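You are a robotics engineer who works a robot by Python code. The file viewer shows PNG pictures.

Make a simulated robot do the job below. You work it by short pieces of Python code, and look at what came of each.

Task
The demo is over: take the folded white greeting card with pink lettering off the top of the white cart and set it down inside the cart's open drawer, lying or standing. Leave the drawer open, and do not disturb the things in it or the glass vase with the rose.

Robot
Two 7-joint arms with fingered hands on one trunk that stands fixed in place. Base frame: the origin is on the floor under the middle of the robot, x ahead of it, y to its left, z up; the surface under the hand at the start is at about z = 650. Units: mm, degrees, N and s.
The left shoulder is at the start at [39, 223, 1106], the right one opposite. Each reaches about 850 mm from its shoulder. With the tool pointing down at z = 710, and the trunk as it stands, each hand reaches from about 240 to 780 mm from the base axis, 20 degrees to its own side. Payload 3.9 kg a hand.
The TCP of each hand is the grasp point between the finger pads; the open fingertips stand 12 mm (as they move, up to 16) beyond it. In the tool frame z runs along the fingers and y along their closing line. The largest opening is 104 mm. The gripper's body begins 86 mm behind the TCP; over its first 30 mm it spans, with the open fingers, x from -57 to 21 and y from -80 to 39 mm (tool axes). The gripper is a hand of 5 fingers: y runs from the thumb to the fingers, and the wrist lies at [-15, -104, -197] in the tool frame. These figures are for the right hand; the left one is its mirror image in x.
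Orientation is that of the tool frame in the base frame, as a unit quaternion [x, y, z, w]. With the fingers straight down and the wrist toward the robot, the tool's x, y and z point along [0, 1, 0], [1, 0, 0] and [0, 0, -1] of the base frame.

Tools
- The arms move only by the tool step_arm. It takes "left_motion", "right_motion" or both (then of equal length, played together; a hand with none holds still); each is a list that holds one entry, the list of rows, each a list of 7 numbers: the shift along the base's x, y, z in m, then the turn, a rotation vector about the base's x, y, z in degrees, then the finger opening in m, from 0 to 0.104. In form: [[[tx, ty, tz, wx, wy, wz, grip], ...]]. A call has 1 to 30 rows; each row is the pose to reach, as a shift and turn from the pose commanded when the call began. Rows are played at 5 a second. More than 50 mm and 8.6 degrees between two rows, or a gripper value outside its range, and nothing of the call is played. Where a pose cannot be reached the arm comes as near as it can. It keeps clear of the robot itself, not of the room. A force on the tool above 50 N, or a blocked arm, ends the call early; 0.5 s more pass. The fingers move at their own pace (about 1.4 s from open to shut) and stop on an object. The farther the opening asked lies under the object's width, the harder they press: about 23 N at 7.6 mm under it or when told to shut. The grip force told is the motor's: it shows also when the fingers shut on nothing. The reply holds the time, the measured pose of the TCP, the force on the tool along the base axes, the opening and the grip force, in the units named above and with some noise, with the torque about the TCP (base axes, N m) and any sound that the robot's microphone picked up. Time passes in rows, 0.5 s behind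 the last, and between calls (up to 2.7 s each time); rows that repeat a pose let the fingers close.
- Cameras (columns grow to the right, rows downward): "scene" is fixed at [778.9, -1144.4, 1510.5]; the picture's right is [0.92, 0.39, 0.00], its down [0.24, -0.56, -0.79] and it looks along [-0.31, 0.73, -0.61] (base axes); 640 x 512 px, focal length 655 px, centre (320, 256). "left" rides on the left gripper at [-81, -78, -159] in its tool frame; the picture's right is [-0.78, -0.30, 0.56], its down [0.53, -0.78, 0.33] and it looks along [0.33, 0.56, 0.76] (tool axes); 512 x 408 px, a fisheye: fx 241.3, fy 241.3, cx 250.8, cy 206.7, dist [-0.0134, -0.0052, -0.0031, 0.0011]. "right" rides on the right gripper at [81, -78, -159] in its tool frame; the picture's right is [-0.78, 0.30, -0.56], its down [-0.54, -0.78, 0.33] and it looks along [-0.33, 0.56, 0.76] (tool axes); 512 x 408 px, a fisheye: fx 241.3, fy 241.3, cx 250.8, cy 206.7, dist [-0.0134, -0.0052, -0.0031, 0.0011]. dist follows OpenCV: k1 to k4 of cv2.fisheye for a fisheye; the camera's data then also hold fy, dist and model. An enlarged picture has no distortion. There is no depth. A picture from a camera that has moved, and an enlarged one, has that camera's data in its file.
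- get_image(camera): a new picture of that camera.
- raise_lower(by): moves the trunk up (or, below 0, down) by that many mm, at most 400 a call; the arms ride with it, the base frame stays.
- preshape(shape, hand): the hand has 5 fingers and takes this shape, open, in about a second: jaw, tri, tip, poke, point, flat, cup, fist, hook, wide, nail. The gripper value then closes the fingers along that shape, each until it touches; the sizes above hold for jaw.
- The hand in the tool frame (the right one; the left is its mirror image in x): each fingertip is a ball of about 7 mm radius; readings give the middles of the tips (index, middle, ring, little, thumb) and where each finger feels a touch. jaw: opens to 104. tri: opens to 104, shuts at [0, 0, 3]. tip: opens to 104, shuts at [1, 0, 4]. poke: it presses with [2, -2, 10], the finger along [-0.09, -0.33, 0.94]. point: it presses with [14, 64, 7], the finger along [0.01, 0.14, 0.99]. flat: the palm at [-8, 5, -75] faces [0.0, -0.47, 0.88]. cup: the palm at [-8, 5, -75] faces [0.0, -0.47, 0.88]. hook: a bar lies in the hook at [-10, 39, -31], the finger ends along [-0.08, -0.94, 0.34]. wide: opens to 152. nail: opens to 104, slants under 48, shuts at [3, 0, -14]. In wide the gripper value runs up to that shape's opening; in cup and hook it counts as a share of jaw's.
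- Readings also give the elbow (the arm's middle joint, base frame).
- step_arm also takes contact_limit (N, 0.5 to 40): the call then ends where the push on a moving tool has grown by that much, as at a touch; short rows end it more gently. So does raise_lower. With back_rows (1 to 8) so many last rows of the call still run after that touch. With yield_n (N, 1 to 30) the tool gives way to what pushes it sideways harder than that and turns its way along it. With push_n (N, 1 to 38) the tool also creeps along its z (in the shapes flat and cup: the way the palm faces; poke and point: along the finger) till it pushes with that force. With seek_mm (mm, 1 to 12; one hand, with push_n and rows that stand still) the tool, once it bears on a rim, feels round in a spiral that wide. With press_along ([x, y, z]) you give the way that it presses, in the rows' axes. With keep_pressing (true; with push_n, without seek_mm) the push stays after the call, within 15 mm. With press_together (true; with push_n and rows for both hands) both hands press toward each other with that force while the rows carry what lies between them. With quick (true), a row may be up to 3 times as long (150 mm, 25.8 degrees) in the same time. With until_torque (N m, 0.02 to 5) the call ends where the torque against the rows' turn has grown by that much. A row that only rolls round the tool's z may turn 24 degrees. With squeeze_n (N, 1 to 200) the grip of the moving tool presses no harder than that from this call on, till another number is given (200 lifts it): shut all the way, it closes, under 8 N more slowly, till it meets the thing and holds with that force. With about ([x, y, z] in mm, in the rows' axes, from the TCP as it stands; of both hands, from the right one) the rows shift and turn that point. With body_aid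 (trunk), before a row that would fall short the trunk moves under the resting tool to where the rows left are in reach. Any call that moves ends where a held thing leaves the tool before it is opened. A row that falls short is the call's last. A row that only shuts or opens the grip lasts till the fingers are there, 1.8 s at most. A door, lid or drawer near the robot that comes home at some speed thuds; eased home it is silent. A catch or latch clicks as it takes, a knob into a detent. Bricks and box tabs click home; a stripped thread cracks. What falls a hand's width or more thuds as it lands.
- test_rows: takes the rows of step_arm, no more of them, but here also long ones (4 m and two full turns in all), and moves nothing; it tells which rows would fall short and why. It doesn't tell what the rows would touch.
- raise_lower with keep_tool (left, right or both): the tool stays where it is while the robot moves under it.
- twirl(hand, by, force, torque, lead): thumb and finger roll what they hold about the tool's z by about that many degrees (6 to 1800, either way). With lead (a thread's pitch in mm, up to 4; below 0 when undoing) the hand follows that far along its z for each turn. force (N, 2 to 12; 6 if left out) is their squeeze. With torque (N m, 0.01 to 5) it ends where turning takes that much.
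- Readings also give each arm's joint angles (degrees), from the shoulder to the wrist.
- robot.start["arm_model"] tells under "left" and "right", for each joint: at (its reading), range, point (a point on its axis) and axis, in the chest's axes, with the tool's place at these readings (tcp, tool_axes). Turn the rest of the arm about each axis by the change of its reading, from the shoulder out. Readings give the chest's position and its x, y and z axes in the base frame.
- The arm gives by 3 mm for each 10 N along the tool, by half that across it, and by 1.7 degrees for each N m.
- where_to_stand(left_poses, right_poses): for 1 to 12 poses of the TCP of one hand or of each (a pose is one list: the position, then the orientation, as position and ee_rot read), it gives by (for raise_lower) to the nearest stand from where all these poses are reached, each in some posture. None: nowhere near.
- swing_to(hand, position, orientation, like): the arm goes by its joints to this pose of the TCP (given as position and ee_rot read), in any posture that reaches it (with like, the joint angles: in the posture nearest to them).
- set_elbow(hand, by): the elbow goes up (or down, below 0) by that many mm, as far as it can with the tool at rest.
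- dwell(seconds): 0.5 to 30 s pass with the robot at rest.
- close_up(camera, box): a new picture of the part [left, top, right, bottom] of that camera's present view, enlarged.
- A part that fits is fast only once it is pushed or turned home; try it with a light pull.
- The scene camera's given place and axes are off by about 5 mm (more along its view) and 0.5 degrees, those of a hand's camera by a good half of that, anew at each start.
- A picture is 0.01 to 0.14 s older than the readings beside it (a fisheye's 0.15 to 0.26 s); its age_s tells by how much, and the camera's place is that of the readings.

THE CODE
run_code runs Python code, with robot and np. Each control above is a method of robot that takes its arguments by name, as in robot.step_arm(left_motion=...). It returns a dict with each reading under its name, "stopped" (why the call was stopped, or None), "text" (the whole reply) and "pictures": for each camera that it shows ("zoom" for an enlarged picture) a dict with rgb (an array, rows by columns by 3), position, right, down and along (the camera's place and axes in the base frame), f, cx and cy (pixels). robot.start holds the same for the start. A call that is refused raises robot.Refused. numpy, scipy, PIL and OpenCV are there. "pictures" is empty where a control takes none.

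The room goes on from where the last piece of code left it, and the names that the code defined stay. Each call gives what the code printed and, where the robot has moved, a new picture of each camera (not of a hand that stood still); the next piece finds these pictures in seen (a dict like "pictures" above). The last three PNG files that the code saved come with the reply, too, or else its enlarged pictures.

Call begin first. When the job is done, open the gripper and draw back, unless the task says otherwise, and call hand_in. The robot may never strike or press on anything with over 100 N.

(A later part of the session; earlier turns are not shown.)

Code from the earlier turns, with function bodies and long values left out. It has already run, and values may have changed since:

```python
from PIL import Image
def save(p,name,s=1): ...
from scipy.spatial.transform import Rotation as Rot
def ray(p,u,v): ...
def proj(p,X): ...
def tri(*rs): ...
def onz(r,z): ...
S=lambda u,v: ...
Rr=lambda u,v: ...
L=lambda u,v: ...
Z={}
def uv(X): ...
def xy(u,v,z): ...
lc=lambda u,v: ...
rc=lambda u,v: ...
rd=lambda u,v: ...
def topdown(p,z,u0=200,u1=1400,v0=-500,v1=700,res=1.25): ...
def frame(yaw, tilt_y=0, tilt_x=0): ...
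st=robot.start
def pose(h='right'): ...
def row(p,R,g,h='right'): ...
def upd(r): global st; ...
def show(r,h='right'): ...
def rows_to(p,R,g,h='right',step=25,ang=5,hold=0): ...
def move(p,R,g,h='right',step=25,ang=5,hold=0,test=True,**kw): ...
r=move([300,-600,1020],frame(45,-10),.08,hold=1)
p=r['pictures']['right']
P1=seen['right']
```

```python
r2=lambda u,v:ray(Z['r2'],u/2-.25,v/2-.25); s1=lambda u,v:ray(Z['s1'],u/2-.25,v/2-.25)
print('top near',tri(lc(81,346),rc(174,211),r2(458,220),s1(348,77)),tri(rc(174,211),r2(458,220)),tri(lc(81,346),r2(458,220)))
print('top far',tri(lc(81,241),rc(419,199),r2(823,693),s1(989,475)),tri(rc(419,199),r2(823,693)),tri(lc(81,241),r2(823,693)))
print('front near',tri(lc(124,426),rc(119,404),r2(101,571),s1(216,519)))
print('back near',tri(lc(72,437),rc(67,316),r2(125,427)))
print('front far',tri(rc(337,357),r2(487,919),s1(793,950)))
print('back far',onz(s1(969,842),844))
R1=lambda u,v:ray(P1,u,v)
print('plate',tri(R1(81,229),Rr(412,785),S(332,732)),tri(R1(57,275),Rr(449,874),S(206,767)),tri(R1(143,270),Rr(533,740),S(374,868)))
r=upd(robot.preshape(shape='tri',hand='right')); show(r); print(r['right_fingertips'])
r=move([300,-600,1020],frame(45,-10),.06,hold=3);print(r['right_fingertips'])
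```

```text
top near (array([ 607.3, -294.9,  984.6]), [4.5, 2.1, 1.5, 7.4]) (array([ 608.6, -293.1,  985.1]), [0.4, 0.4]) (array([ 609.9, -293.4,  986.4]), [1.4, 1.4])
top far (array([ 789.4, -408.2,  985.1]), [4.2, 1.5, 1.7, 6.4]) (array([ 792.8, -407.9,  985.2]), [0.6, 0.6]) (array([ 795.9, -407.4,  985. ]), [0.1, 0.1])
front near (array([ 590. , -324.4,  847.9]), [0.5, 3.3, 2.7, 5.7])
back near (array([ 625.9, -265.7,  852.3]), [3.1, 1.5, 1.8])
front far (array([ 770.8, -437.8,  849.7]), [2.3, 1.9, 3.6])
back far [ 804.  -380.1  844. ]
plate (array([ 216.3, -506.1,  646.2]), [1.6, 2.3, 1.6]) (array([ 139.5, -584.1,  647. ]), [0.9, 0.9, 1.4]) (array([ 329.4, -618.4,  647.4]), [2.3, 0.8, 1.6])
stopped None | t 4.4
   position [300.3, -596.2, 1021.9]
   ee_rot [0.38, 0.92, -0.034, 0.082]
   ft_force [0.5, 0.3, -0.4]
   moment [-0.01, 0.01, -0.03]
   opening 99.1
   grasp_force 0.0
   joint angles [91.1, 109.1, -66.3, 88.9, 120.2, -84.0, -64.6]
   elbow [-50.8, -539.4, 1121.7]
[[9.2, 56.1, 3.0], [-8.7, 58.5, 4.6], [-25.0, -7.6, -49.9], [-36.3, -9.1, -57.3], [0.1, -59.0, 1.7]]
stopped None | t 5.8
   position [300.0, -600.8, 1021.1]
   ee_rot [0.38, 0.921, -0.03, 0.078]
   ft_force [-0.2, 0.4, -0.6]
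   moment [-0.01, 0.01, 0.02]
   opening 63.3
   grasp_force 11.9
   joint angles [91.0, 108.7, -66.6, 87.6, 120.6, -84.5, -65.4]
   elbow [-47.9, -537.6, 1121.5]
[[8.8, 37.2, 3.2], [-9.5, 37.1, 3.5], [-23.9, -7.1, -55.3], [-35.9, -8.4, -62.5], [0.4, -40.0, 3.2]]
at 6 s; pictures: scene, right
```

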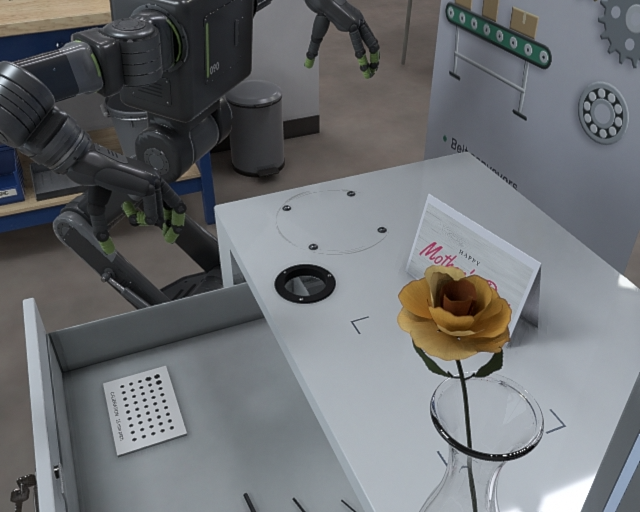

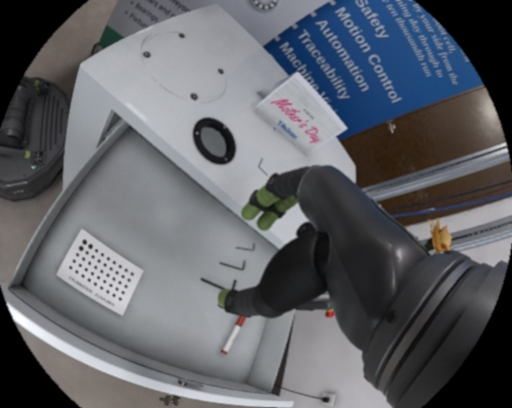

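```python
A=np.array([608.5,-293.5,985]);B=np.array([792,-408,985.]); dR=(B-A)/np.linalg.norm(B-A); nR=np.array([-dR[1],dR[0],0])
G=(A+B)/2-8*dR
for t in (-10,-14,-18,-22):
    for z in (958,1040):
        print(t,z,robot.test_rows(right_motion=[[list(map(float,row([G[0],G[1],z],frame(58,t),.06)))]])['text'][:130].split('\n')[0])
RG=frame(58,-20)
r=move([500,-470,1060],RG,.06)
r=move([G[0],G[1],1040],RG,.06,hold=2); print(r['right_fingertips'], r['chest position'], r['left_position'])
Z['l3']=robot.close_up(camera='left',box=[270,0,390,110])['pictures']['zoom']
Z['r3']=robot.close_up(camera='right',box=[150,150,330,350])['pictures']['zoom']
Z['s3']=robot.close_up(camera='scene',box=[380,100,580,300])['pictures']['zoom']
```

```text
-10 958 every row is in reach
-10 1040 every row is in reach
-14 958 every row is in reach
-14 1040 every row is in reach
-18 958 every row is in reach
-18 1040 every row is in reach
-22 958 every row is in reach
-22 1040 every row is in reach
stopped None | t 8.8
   position [499.4, -471.9, 1057.7]
   ee_rot [0.273, 0.946, -0.05, 0.169]
   ft_force [0.2, -0.4, -0.2]
   moment [0.04, -0.01, -0.02]
   opening 60.4
   grasp_force 0.2
   joint angles [92.4, 77.4, -59.6, 85.0, 104.0, -79.4, -55.4]
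   elbow [125.4, -538.5, 1110.2]
stopped None | t 11.5
   position [692.0, -346.8, 1041.9]
   ee_rot [0.272, 0.947, -0.049, 0.165]
   ft_force [0.0, 0.1, -0.2]
   moment [0.0, -0.03, -0.03]
   opening 60.4
   grasp_force 0.1
   joint angles [98.8, 38.6, -64.6, 47.2, 90.9, -74.4, -57.9]
   elbow [303.4, -412.5, 1128.4]
[[8.8, 37.2, 3.2], [-9.5, 37.1, 3.5], [-23.9, -7.1, -55.3], [-36.2, -8.6, -61.5], [0.1, -38.6, 3.0]] [0.9, -2.2, 1109.9] [365.9, -54.8, 1062.7]
at 11 s; pictures: scene, right, 043_zoom.png, 044_zoom.png, 045_zoom.png
```

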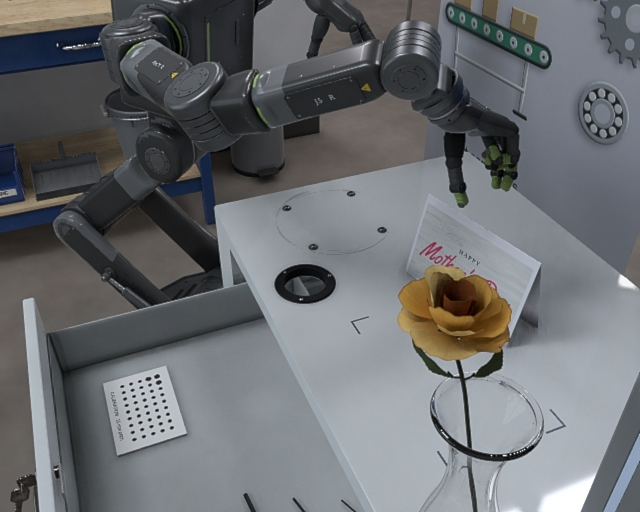

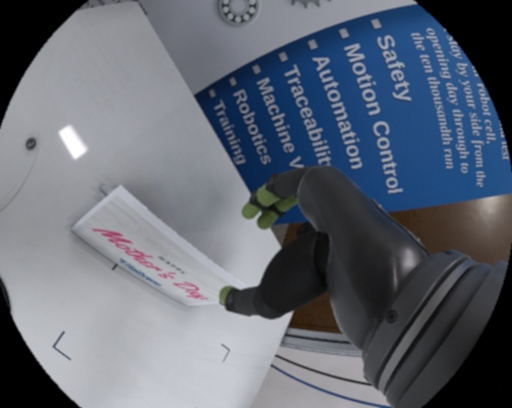

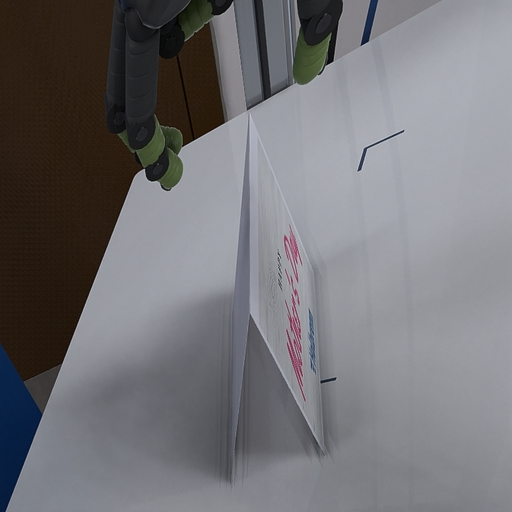

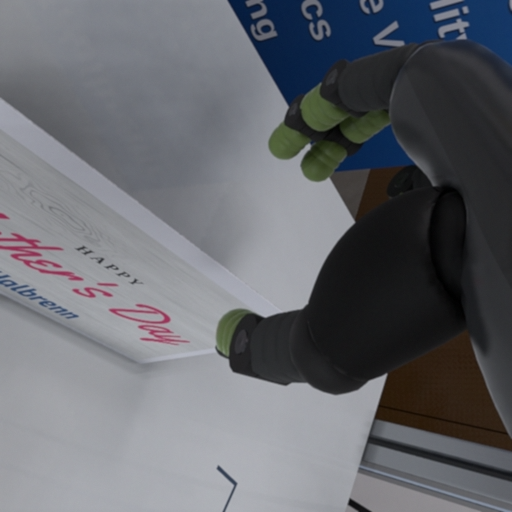

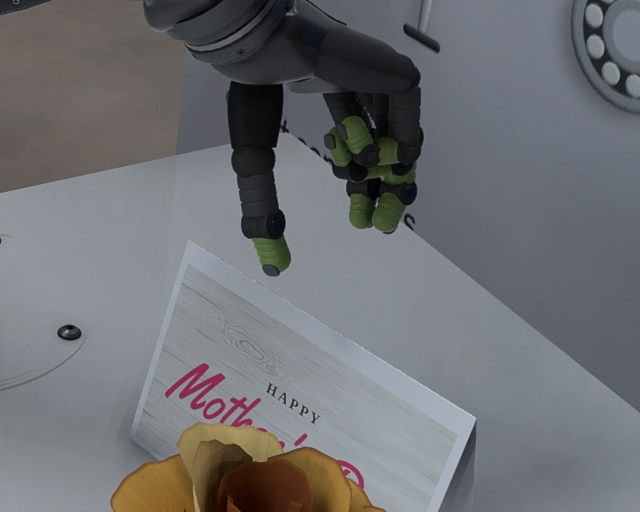

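```python
RG=frame(58,-14)
r=move([G[0],G[1],1005],RG,.06,step=12,ang=2,hold=2)
r=move([G[0],G[1],962],RG,.06,step=6,hold=2,contact_limit=3)
p0,R0=pose(); print('offset across',(p0-G)@nR,'along',(p0-G)@dR)
Z['l4']=robot.close_up(camera='left',box=[290,0,390,100])['pictures']['zoom']
Z['r4']=robot.close_up(camera='right',box=[150,150,330,350])['pictures']['zoom']
Z['s4']=robot.close_up(camera='scene',box=[400,140,560,300])['pictures']['zoom']
```

```text
stopped None | t 12.8
   position [695.0, -345.7, 1003.5]
   ee_rot [0.273, 0.954, -0.033, 0.119]
   ft_force [-0.2, -0.1, -0.5]
   moment [-0.01, -0.02, 0.0]
   opening 60.4
   grasp_force 0.0
   joint angles [96.5, 34.8, -63.2, 37.8, 93.1, -76.0, -62.2]
   elbow [319.2, -392.7, 1120.5]
stopped None | t 15.1
   position [694.3, -344.7, 961.9]
   ee_rot [0.274, 0.954, -0.033, 0.12]
   ft_force [0.3, 0.8, -0.5]
   moment [0.0, -0.02, 0.03]
   opening 60.4
   grasp_force 0.0
   joint angles [92.2, 37.2, -65.2, 42.1, 95.1, -71.4, -62.0]
   elbow [313.3, -409.7, 1097.4]
offset across 1.9829617320568687 along -0.2506280227143103
at 15 s; pictures: scene, right, 051_zoom.png, 052_zoom.png, 053_zoom.png
```

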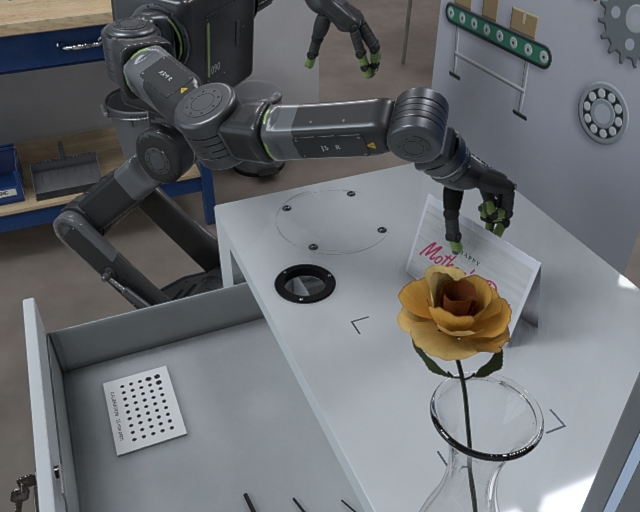

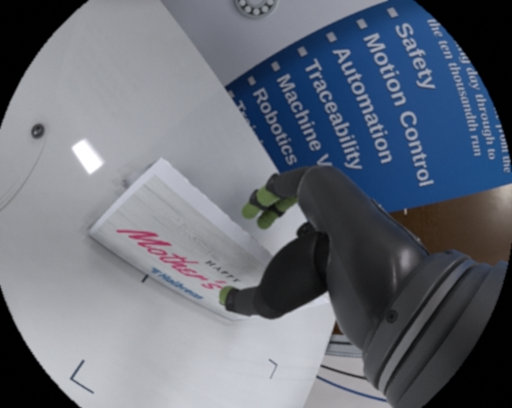

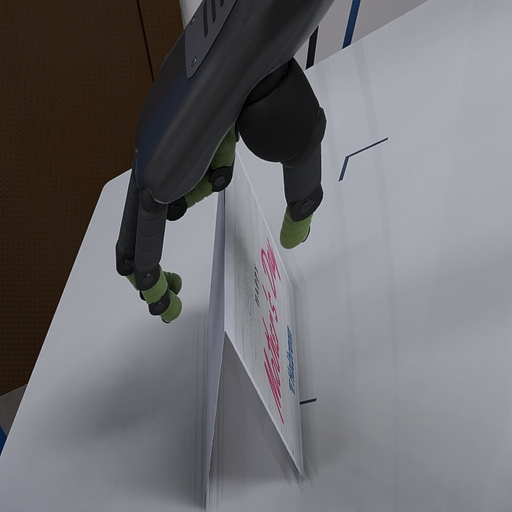

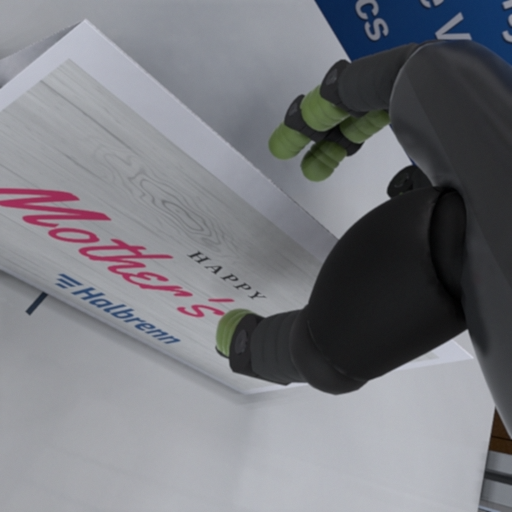

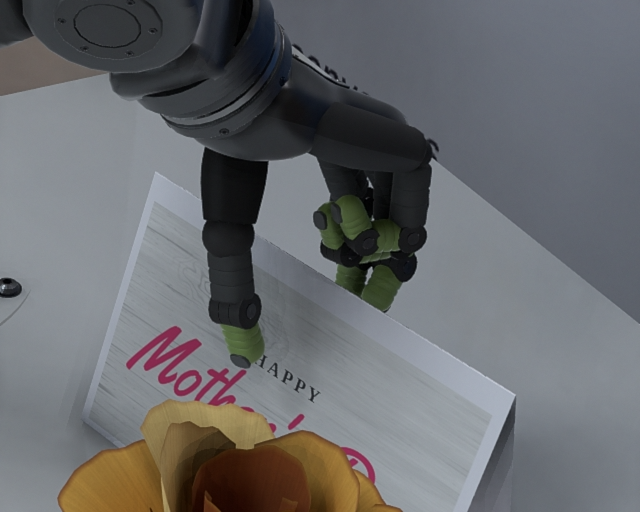

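```python
r=upd(robot.step_arm(right_motion=[[[0,0,0,0,0,0,g] for g in (.05,.04,.032,.026,.026)]],squeeze_n=4)); show(r)
Z['l5']=robot.close_up(camera='left',box=[290,0,390,100])['pictures']['zoom']
r=upd(robot.step_arm(right_motion=[[[0,0,0,0,0,0,g] for g in (.02,.014,.008,0,0,0,0)]],squeeze_n=4)); show(r)
print(r['text'])
Z['l6']=robot.close_up(camera='left',box=[290,0,390,100])['pictures']['zoom']
Z['r6']=robot.close_up(camera='right',box=[150,150,330,350])['pictures']['zoom']
```

```text
stopped None | t 18.0
   position [694.3, -344.5, 961.8]
   ee_rot [0.274, 0.954, -0.033, 0.12]
   ft_force [-0.2, -0.1, -0.8]
   moment [-0.06, -0.04, 0.0]
   opening 25.8
   grasp_force 0.1
   joint angles [92.2, 37.2, -65.2, 42.1, 95.1, -71.4, -62.0]
   elbow [313.3, -409.7, 1097.4]
stopped None | t 20.6
   position [694.3, -344.4, 962.0]
   ee_rot [0.274, 0.954, -0.033, 0.12]
   ft_force [-0.4, 0.3, 0.9]
   moment [0.02, 0.02, -0.01]
   opening 13.5
   grasp_force 3.9
   joint angles [92.2, 37.2, -65.2, 42.1, 95.1, -71.4, -62.0]
   elbow [313.3, -409.7, 1097.4]
time: 20.6
left_position: [365.6, -54.0, 1063.7]
left_ee_rot: [0.707, 0.708, 0.001, 0.0]
left_ft_force: [0.6, 0.1, -0.4]
left_mean force: [0.07, 0.07, -0.13]
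left_moment: [0.0, -0.04, -0.03]
left_opening: 103.4
left_grasp_force: 0.0
left_shape: jaw
left_fingertips: [[-6.1, 58.4, 3.0], [11.3, 59.5, 3.8], [27.7, 60.0, 0.2], [42.9, 56.7, -19.3], [0.3, -59.4, 1.8]]
left_joint angles: [127.5, 9.9, -86.8, 114.4, -93.8, 94.3, -75.7]
left_elbow: [315.4, 257.8, 1277.3]
right_position: [694.3, -344.4, 962.0]
right_ee_rot: [0.274, 0.954, -0.033, 0.12]
right_ft_force: [-0.4, 0.3, 0.9]
right_mean force: [-0.02, -0.07, 0.19]
right_moment: [0.02, 0.02, -0.01]
right_opening: 13.5
right_grasp_force: 3.9
right_shape: tri
right_fingertips: [[8.1, 11.4, 2.5], [-8.5, 11.0, 2.4], [-25.6, -7.2, -62.3], [-37.1, -6.9, -68.3], [-0.3, -10.1, 2.8]]
right_touch: [-, [-8.8, 5.3, 3.9], -, -, [1.0, -2.9, 1.7]]
right_joint angles: [92.2, 37.2, -65.2, 42.1, 95.1, -71.4, -62.0]
right_elbow: [313.3, -409.7, 1097.4]
right joints allow a turn about the tool's z of: [160.0, -10.0]
trunk travel left (down, up): [-225.0, 166.0]
chest position: [1.3, -1.8, 1109.5]
chest axes: [[0.9948, 0.0002, -0.1017], [0.0, 1.0, 0.0016], [0.1017, -0.0016, 0.9948]]
at 21 s; pictures: scene, right, 056_zoom.png, 058_zoom.png, 059_zoom.png
```

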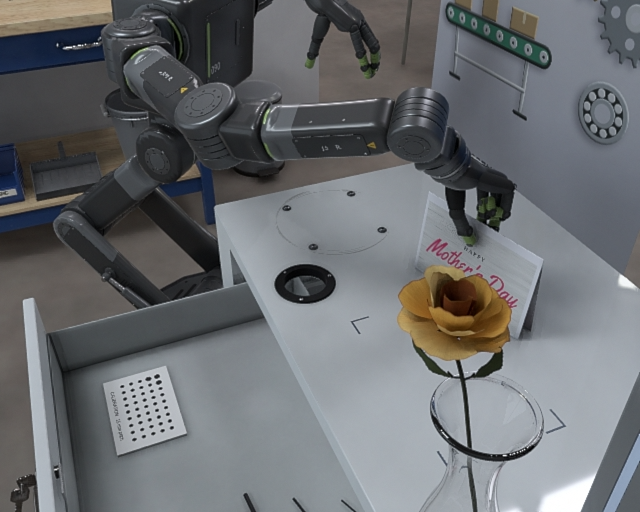

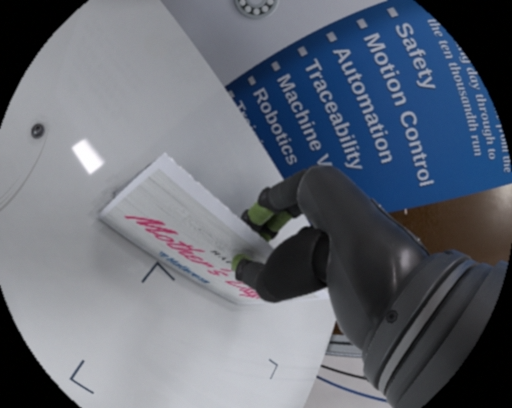

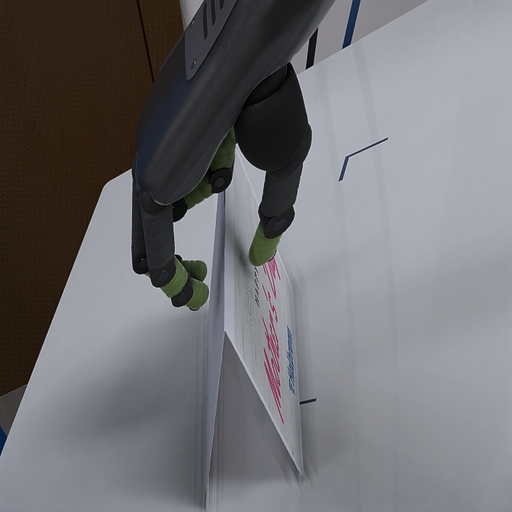

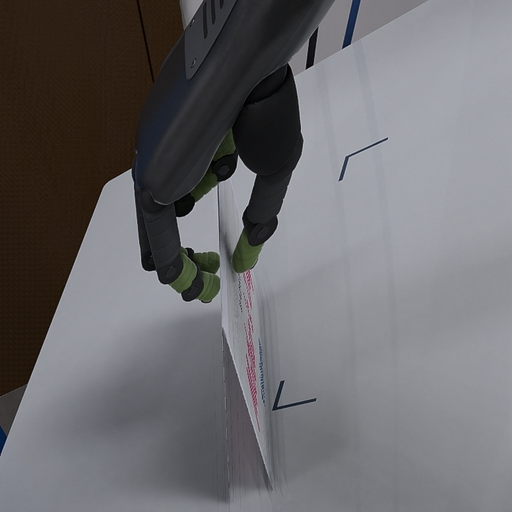

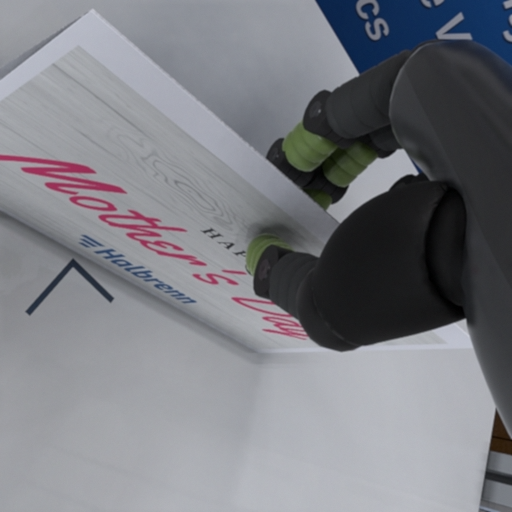

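```python
r=upd(robot.dwell(seconds=1.5)); print(r['right_opening'],r['right_grasp_force'],r.get('right_touch'),r['right_fingertips'])
Z['l7']=robot.close_up(camera='left',box=[290,0,390,100])['pictures']['zoom']
r=upd(robot.step_arm(right_motion=[[[0,0,z/1000,0,0,0,0] for z in (3,6,10,15,20,25,30,30,30)]])); show(r); print(r.get('right_touch'),r['right_fingertips'])
Z['l8']=robot.close_up(camera='left',box=[290,0,390,100])['pictures']['zoom']
Z['r8']=robot.close_up(camera='right',box=[150,150,330,350])['pictures']['zoom']
```

```text
13.1 4.6 [None, [-8.8, 4.3, 4.8], None, None, [1.0, -2.4, 2.1]] [[8.1, 11.4, 2.5], [-8.5, 11.0, 2.4], [-25.6, -7.2, -62.3], [-37.1, -6.9, -68.3], [-0.3, -10.1, 2.8]]
stopped None | t 24.4
   position [694.9, -346.7, 991.8]
   ee_rot [0.274, 0.954, -0.032, 0.119]
   ft_force [0.2, 0.3, 0.2]
   moment [-0.01, 0.01, -0.01]
   opening 4.2
   grasp_force 3.7
   joint angles [95.6, 35.9, -64.6, 39.5, 94.5, -74.7, -62.0]
   elbow [315.4, -399.7, 1113.5]
[[9.5, 2.3, 2.9], [-8.6, 2.3, 2.9], None, None, [0.6, 0.4, 3.6]] [[8.8, 7.8, 3.0], [-8.9, 7.9, 3.4], [-25.6, -7.2, -62.3], [-37.1, -6.9, -68.3], [0.9, -7.6, 2.0]]
at 24 s; pictures: scene, right, 062_zoom.png, 064_zoom.png, 065_zoom.png
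```

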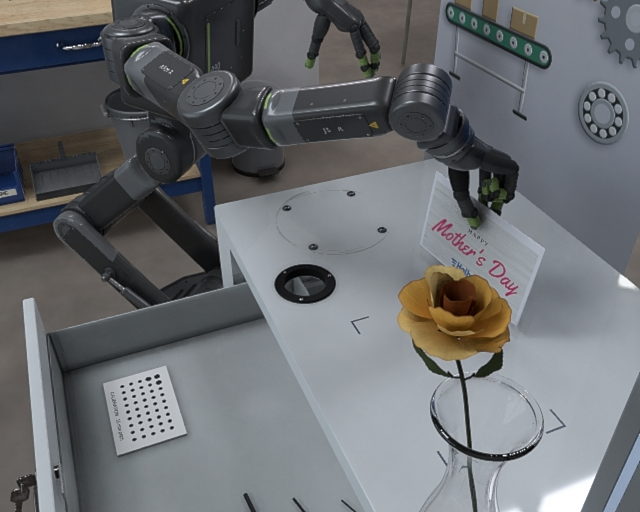

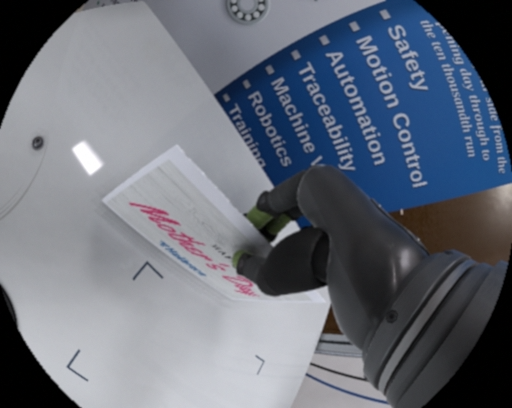

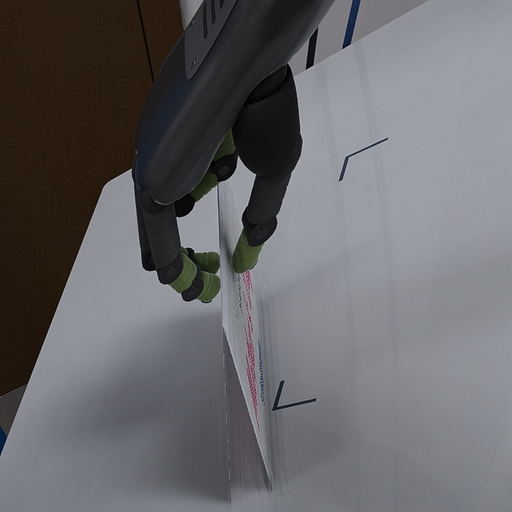

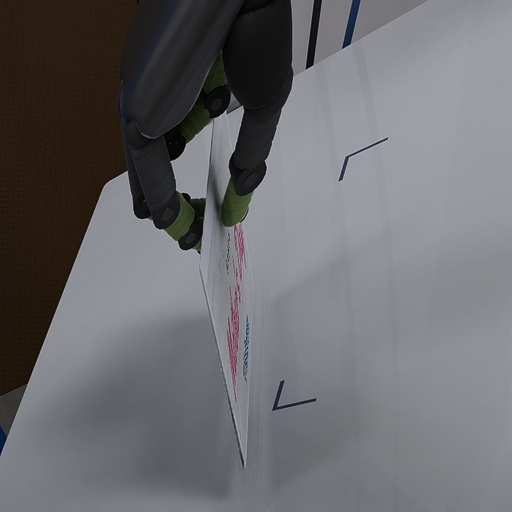

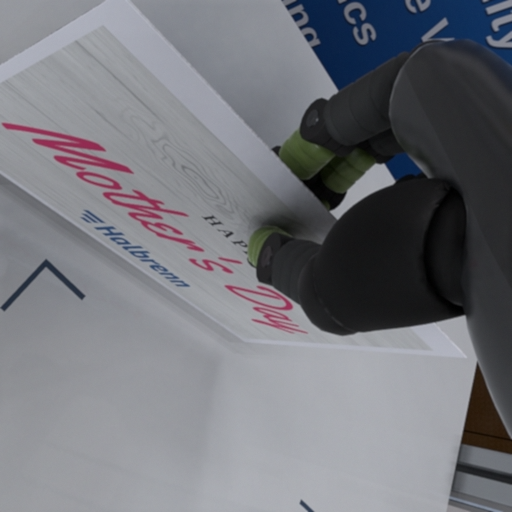

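```python
r=upd(robot.step_arm(right_motion=[[[0,0,z/1000,0,0,0,0] for z in (0,0,5,12,20,28,28)]],squeeze_n=6)); show(r); print(r.get('right_touch'),r['right_fingertips'])
r=move([620,-380,1020],RG,0,step=12,hold=2); print(r.get('right_touch'))
Z['l9']=robot.close_up(camera='left',box=[310,0,430,120])['pictures']['zoom']
Z['r9']=robot.close_up(camera='right',box=[90,130,350,330])['pictures']['zoom']
Z['s9']=robot.close_up(camera='scene',box=[330,130,530,330])['pictures']['zoom']
save(Z['l9'],'a.png',2);save(Z['r9'],'b.png',2);save(Z['s9'],'c.png',2)
H9=pose()
```

```text
stopped None | t 26.1
   position [694.1, -344.5, 1020.5]
   ee_rot [0.273, 0.954, -0.033, 0.118]
   ft_force [0.3, -0.1, -0.3]
   moment [0.0, 0.0, 0.01]
   opening 2.6
   grasp_force 6.4
   joint angles [98.8, 34.6, -64.1, 37.1, 93.7, -77.5, -61.8]
   elbow [317.3, -392.0, 1130.7]
[[9.3, 0.3, 3.0], [-8.7, 1.5, 2.5], None, None, [0.8, 0.5, 3.7]] [[9.1, 6.9, 3.7], [-9.3, 7.2, 4.4], [-25.0, -4.3, -64.8], [-36.7, -7.2, -69.8], [0.8, -5.3, 2.9]]
stopped None | t 28.1
   position [620.5, -382.0, 1019.9]
   ee_rot [0.274, 0.954, -0.035, 0.113]
   ft_force [0.4, -0.2, 0.4]
   moment [-0.01, 0.02, -0.01]
   opening 2.6
   grasp_force 5.9
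   joint angles [93.6, 52.5, -63.3, 63.6, 96.9, -77.9, -52.6]
   elbow [250.8, -478.1, 1111.5]
[[9.7, 0.8, 3.2], [-8.0, 1.2, 3.0], None, None, [0.4, -0.4, 3.0]]
at 28 s; pictures: scene, right, a.png, b.png, c.png
```

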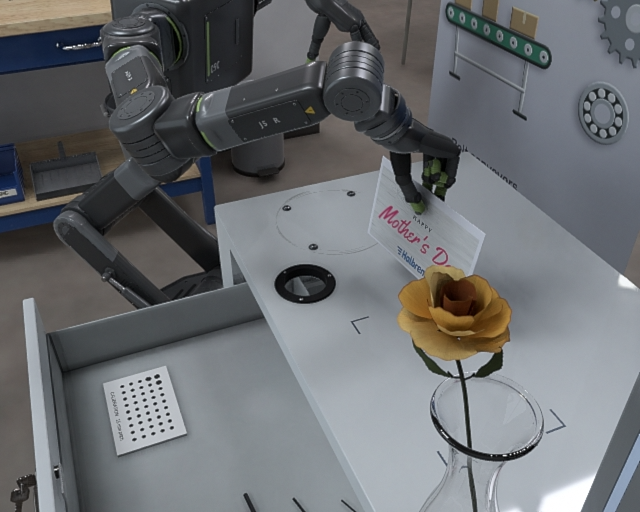

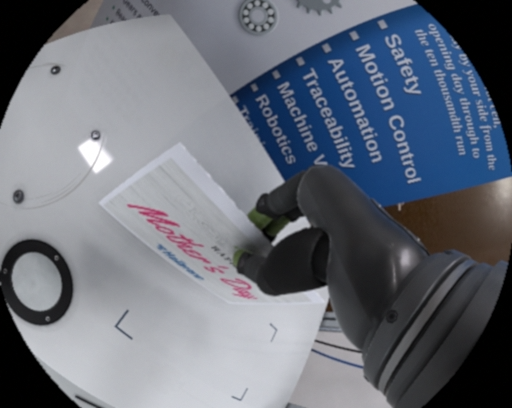

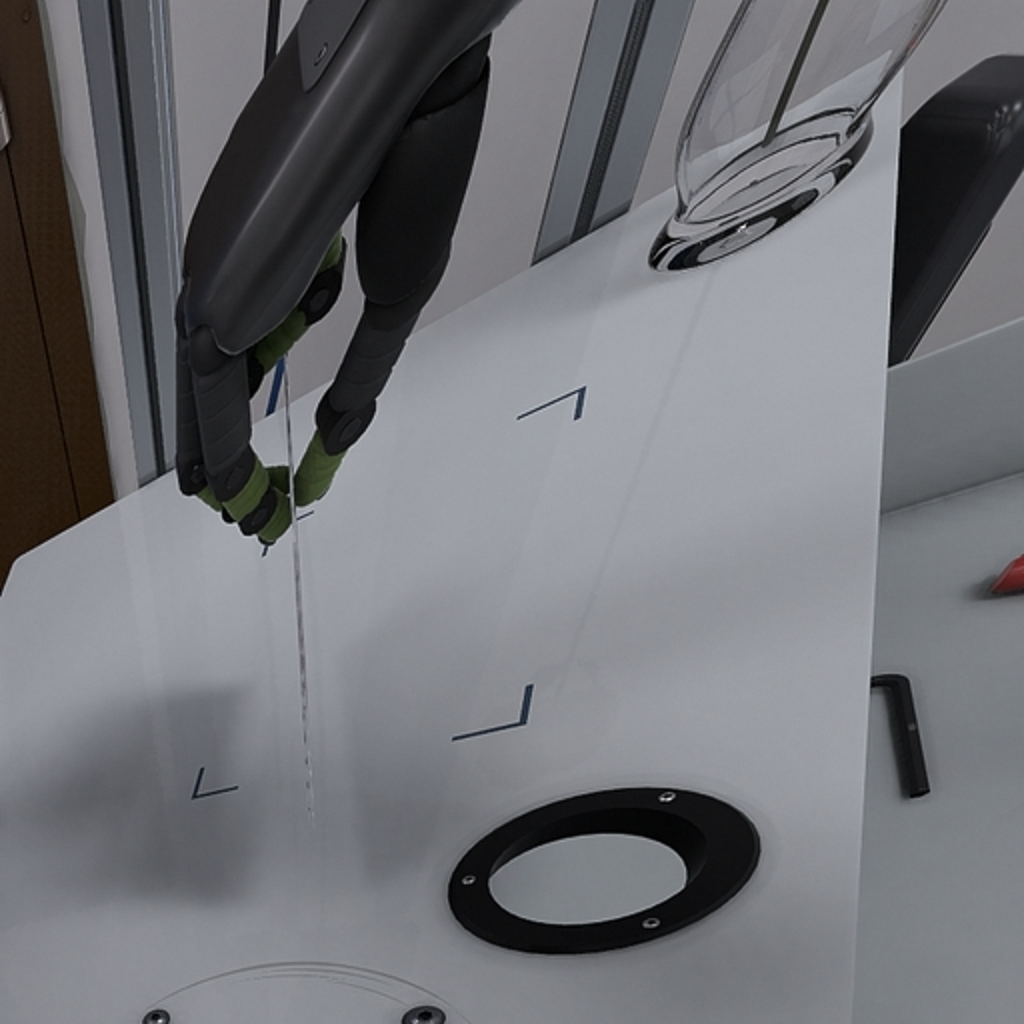

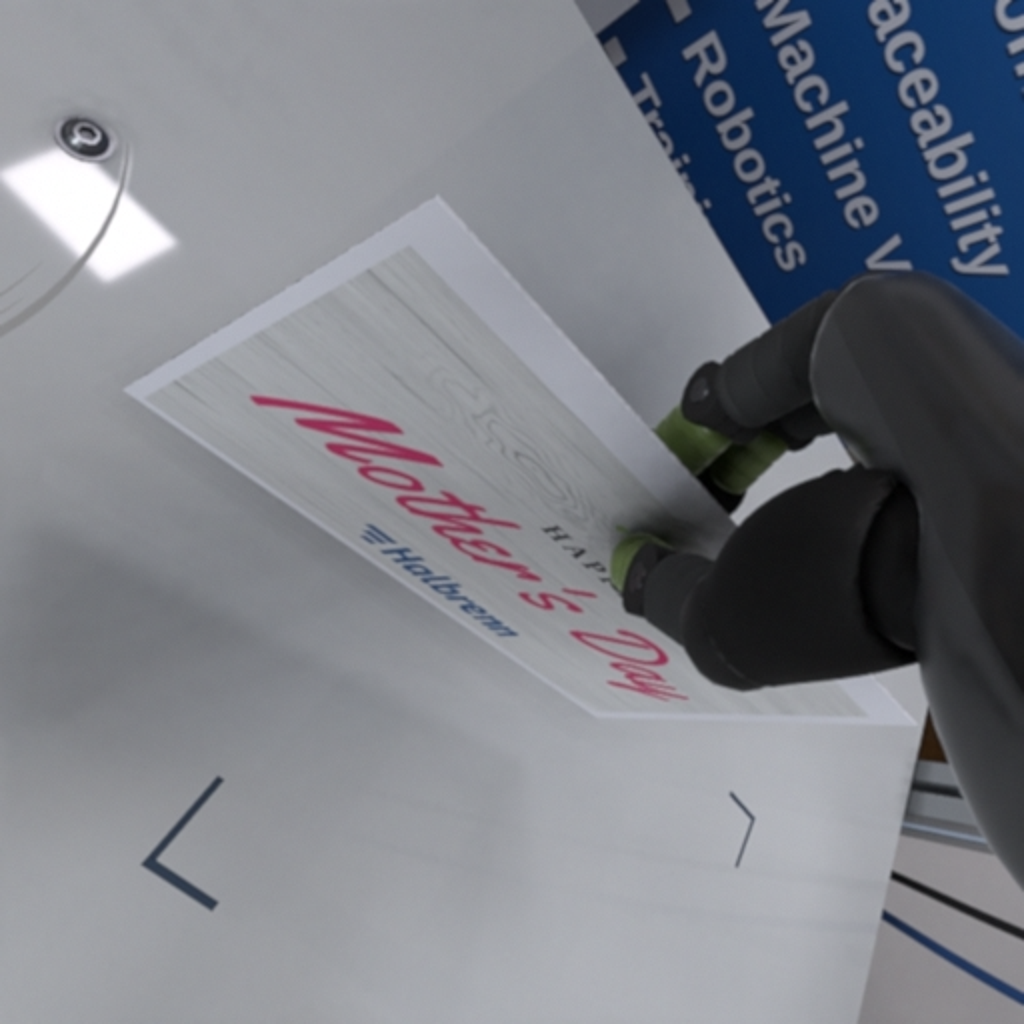

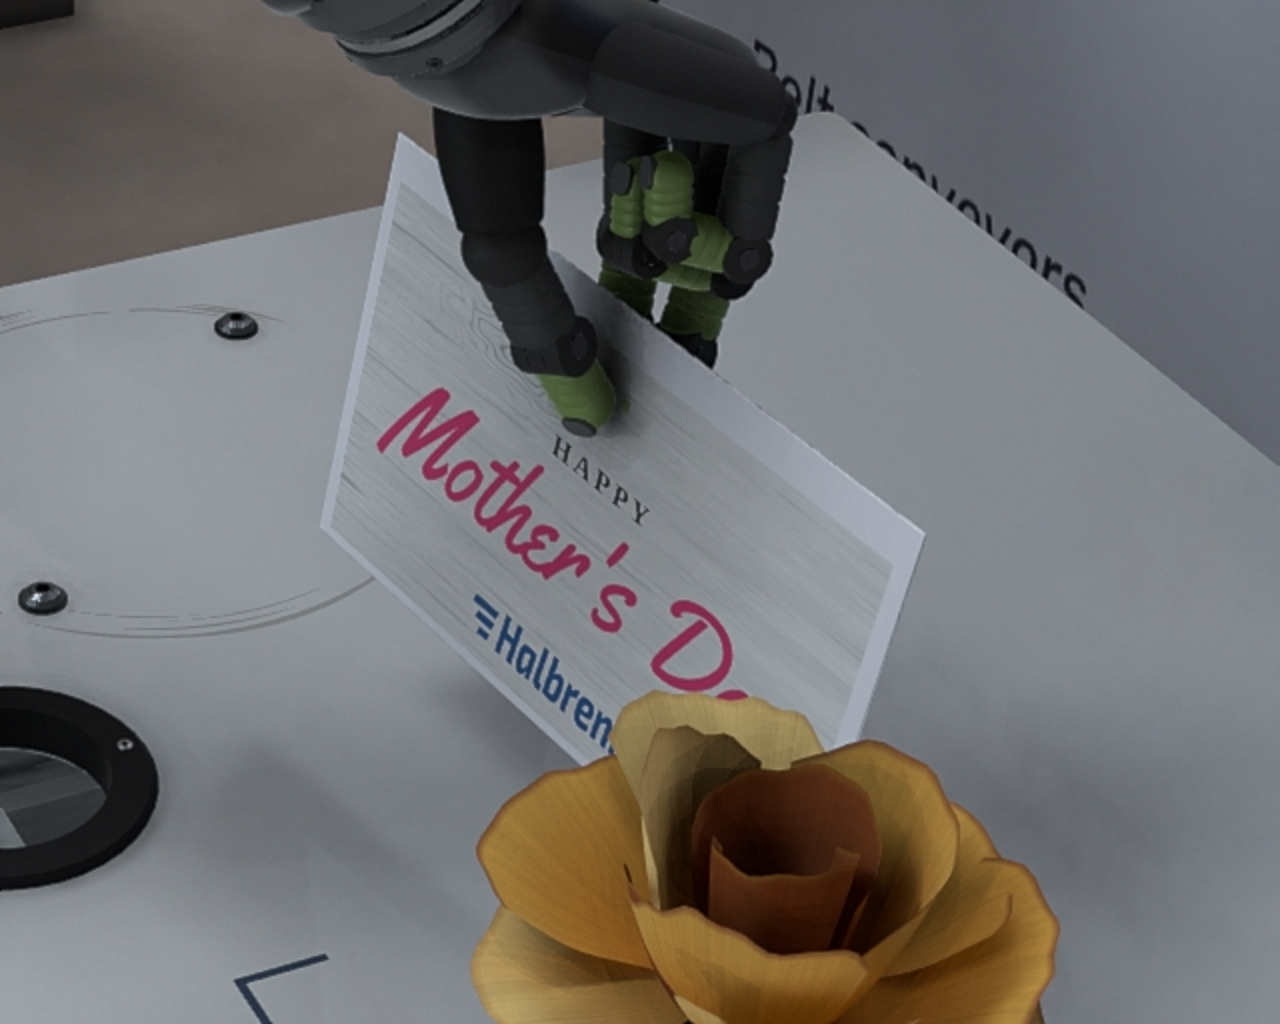

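```python
from scipy.optimize import least_squares
def zr(k,u,v): return ray(Z[k],u/2-.25,v/2-.25)
obsR=[(437,195),(919,726),(597,717),(124,390)]  # top near, top far, bottom far, bottom near
obsS=[(400,131),(925,535),None,(320,526)]
for a,b in zip(obsR,obsS):
    if b: print(tri(zr('r9',*a),zr('s9',*b)))
o,d1=zr('l9',286,360);_,d2=zr('l9',311,830); nl=np.cross(d1,d2); nl/=np.linalg.norm(nl); print('plane n',nl,'tcp dist',(H9[0]-o)@nl)
def corners(x):
    W,Hh=x[6],x[7]
    return Rot.from_rotvec(x[3:6]).apply(np.array([[-W/2,0,0],[W/2,0,0],[W/2,0,-Hh],[-W/2,0,-Hh]]))+x[:3]
def res(x):
    C=corners(x); e=[]
    for c,a,b in zip(C,obsR,obsS):
        oo,dd=zr('r9',*a); e+=list(np.cross(c-oo,dd))
        if b: oo,dd=zr('s9',*b); e+=list(.15*np.cross(c-oo,dd))
        e.append(.3*(c-o)@nl)
    n=Rot.from_rotvec(x[3:6]).apply([0,1,0]); e.append((H9[0]-x[:3])@n)
    return e
f=least_squares(res,[620,-382,1043,0,0,-.56,216,140]); print(f.x.round(2),np.round(f.fun,1))
C=corners(f.x); print(C.round(1)); Ct=H9[1].inv().apply(C-H9[0]); print(Ct.round(1))
Rc_t=H9[1].inv()*Rot.from_rotvec(f.x[3:6]); print(Rot.from_rotvec(f.x[3:6]).as_euler('ZYX',degrees=True))
```

```text
(array([ 538.2, -323.7, 1046. ]), [3.6, 3.6])
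(array([ 714.2, -447.4, 1034.6]), [3.2, 3.2])
(array([ 522.1, -329.4,  904.7]), [2.2, 2.2])
plane n [ 0.55593771  0.82635131 -0.08987086] tcp dist -1.6049638314510035
[ 6.29140e+02 -3.84780e+02  1.04244e+03 -7.00000e-02  9.00000e-02
 -6.00000e-01  2.19040e+02  1.43000e+02] [ 0.3 -0.3 -0.  -0.9 -0.   0.5 -0.2  0.1  0.1  0.1 -0.6  0.5  0.8 -0.5
 -0.1 -0.1 -0.1 -0.7 -0.   0.1  0.  -0.5  0.2  0.5 -0.4 -0.4]
[[ 539.1 -322.9 1049.6]
 [ 719.2 -446.7 1035.2]
 [ 703.8 -452.6  893.2]
 [ 523.6 -328.8  907.6]]
[[  90.6    6.7  -52.5]
 [-118.3   -2.4   12.8]
 [ -75.3  -15.   148.6]
 [ 133.6   -5.9   83.3]]
[-34.49314155   3.76662625  -5.4744209 ]
at 28 s; pictures: none, as the robot has not moved
```

```python
RP=Rot.from_euler('Z',-45,degrees=True)*Rc_t.inv()
bot_t=(Ct[2]+Ct[3])/2
def tcp_for(u,v,z,R=None):
    R=RP if R is None else R
    return xy(u,v,z)-R.apply(bot_t)
print(RP.as_matrix().round(2)); 
for z in (900,760,660,640):
    p=tcp_for(632,-135,z); print(z,p.round(1),uv(p),robot.test_rows(right_motion=[[list(map(float,row(p,RP,0)))]])['text'].split('\n')[0])
for n,q in [('knuckle',[24,55,-60]),('knuckle2',[-58,55,-60]),('back',[-58,39,-116]),('wrist',[-15,-104,-197]),('cam',[81,-78,-159])]:
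    print(n,uv(tcp_for(632,-135,644)+RP.apply(q)))
r=move(tcp_for(632,-135,900),RP,0,step=15,ang=3,hold=1); print(r.get('right_touch'))
```

```text
[[-0.68  0.67  0.28]
 [ 0.66  0.73 -0.14]
 [-0.3   0.09 -0.95]]
900 [ 346.1 -537.5 1019.8] [ 624.8 -135.4 1019.8] every row is in reach
760 [ 346.1 -537.5  879.8] [ 624.8 -135.4  879.8] every row is in reach
660 [ 346.1 -537.5  779.8] [ 624.8 -135.4  779.8] every row is in reach
640 [ 346.1 -537.5  759.8] [ 624.8 -135.4  759.8] every row is in reach
knuckle [581.7 -86.7 818.4]
knuckle2 [659.9 -85.6 843. ]
back [ 643.9 -107.   894.8]
wrist [ 584.7 -257.6  946.3]
cam [ 503.4 -229.4  883.6]
stopped None | t 33.7
   position [346.0, -537.9, 1017.9]
   ee_rot [0.364, 0.918, -0.014, 0.158]
   ft_force [0.0, 0.5, -0.7]
   moment [-0.01, 0.07, 0.01]
   opening 1.2
   grasp_force 6.1
   joint angles [87.1, 110.9, -67.1, 102.0, 122.5, -66.5, -62.5]
   elbow [-54.2, -535.2, 1128.9]
[[9.3, 0.9, 2.9], [-9.4, 1.6, 3.5], None, None, [-0.5, 0.0, 2.3]]
at 34 s; pictures: scene, right
```

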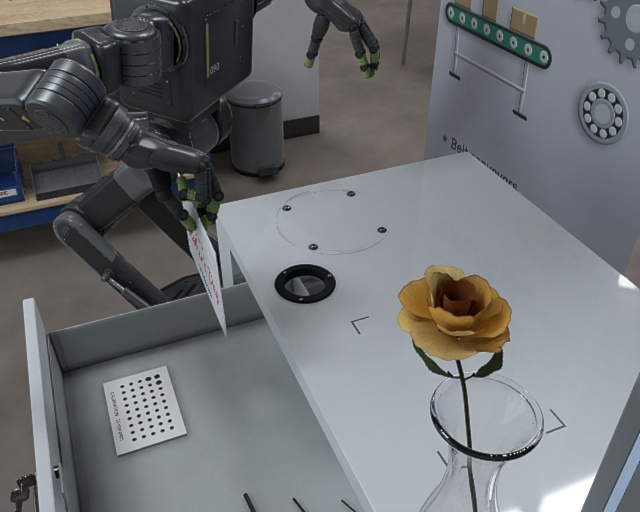

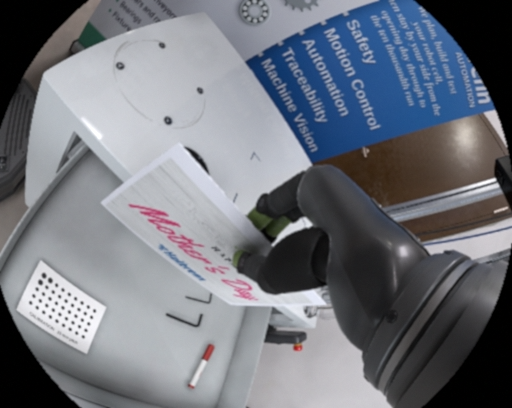

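```python
r=move(tcp_for(632,-138,780),RP,0,step=12,contact_limit=4); print(r.get('right_touch'))
if not r['stopped']:
    r=move(tcp_for(632,-138,675),RP,0,step=10,hold=1,contact_limit=3); print(r.get('right_touch'))
Z['r10']=robot.close_up(camera='right',box=[90,130,350,330])['pictures']['zoom']
Z['s10']=robot.close_up(camera='scene',box=[120,230,330,460])['pictures']['zoom']
save(Z['r10'],'b.png',2);save(Z['s10'],'c.png',2)
H10=pose(); print(uv(H10[0]), r['left_position'], r['chest position'])
```

```text
stopped None | t 38.8
   position [343.0, -537.9, 899.5]
   ee_rot [0.365, 0.917, -0.017, 0.162]
   ft_force [0.3, 0.1, -0.9]
   moment [0.04, -0.04, -0.03]
   opening 0.3
   grasp_force 5.9
   joint angles [85.4, 112.6, -87.6, 104.9, 125.3, -47.5, -75.7]
   elbow [-65.5, -532.6, 1125.2]
[[7.6, 0.8, 3.5], [-9.1, 0.8, 2.9], None, None, [0.9, -0.3, 2.3]]
stopped None | t 43.6
   position [344.0, -540.7, 795.6]
   ee_rot [0.366, 0.917, -0.013, 0.159]
   ft_force [-0.4, 0.0, 0.2]
   moment [0.01, -0.01, -0.01]
   opening 0.0
   grasp_force 5.7
   joint angles [87.6, 107.1, -107.6, 99.6, 134.6, -34.0, -92.5]
   elbow [-38.5, -538.2, 1110.6]
[[8.0, 0.8, 3.3], [-8.9, 1.3, 2.7], None, None, [-0.4, -0.5, 2.0]]
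[ 625.6 -139.1  795.6] [364.2, -53.4, 1064.7] [-0.5, -2.3, 1109.0]
at 44 s; pictures: scene, right, b.png, c.png
```

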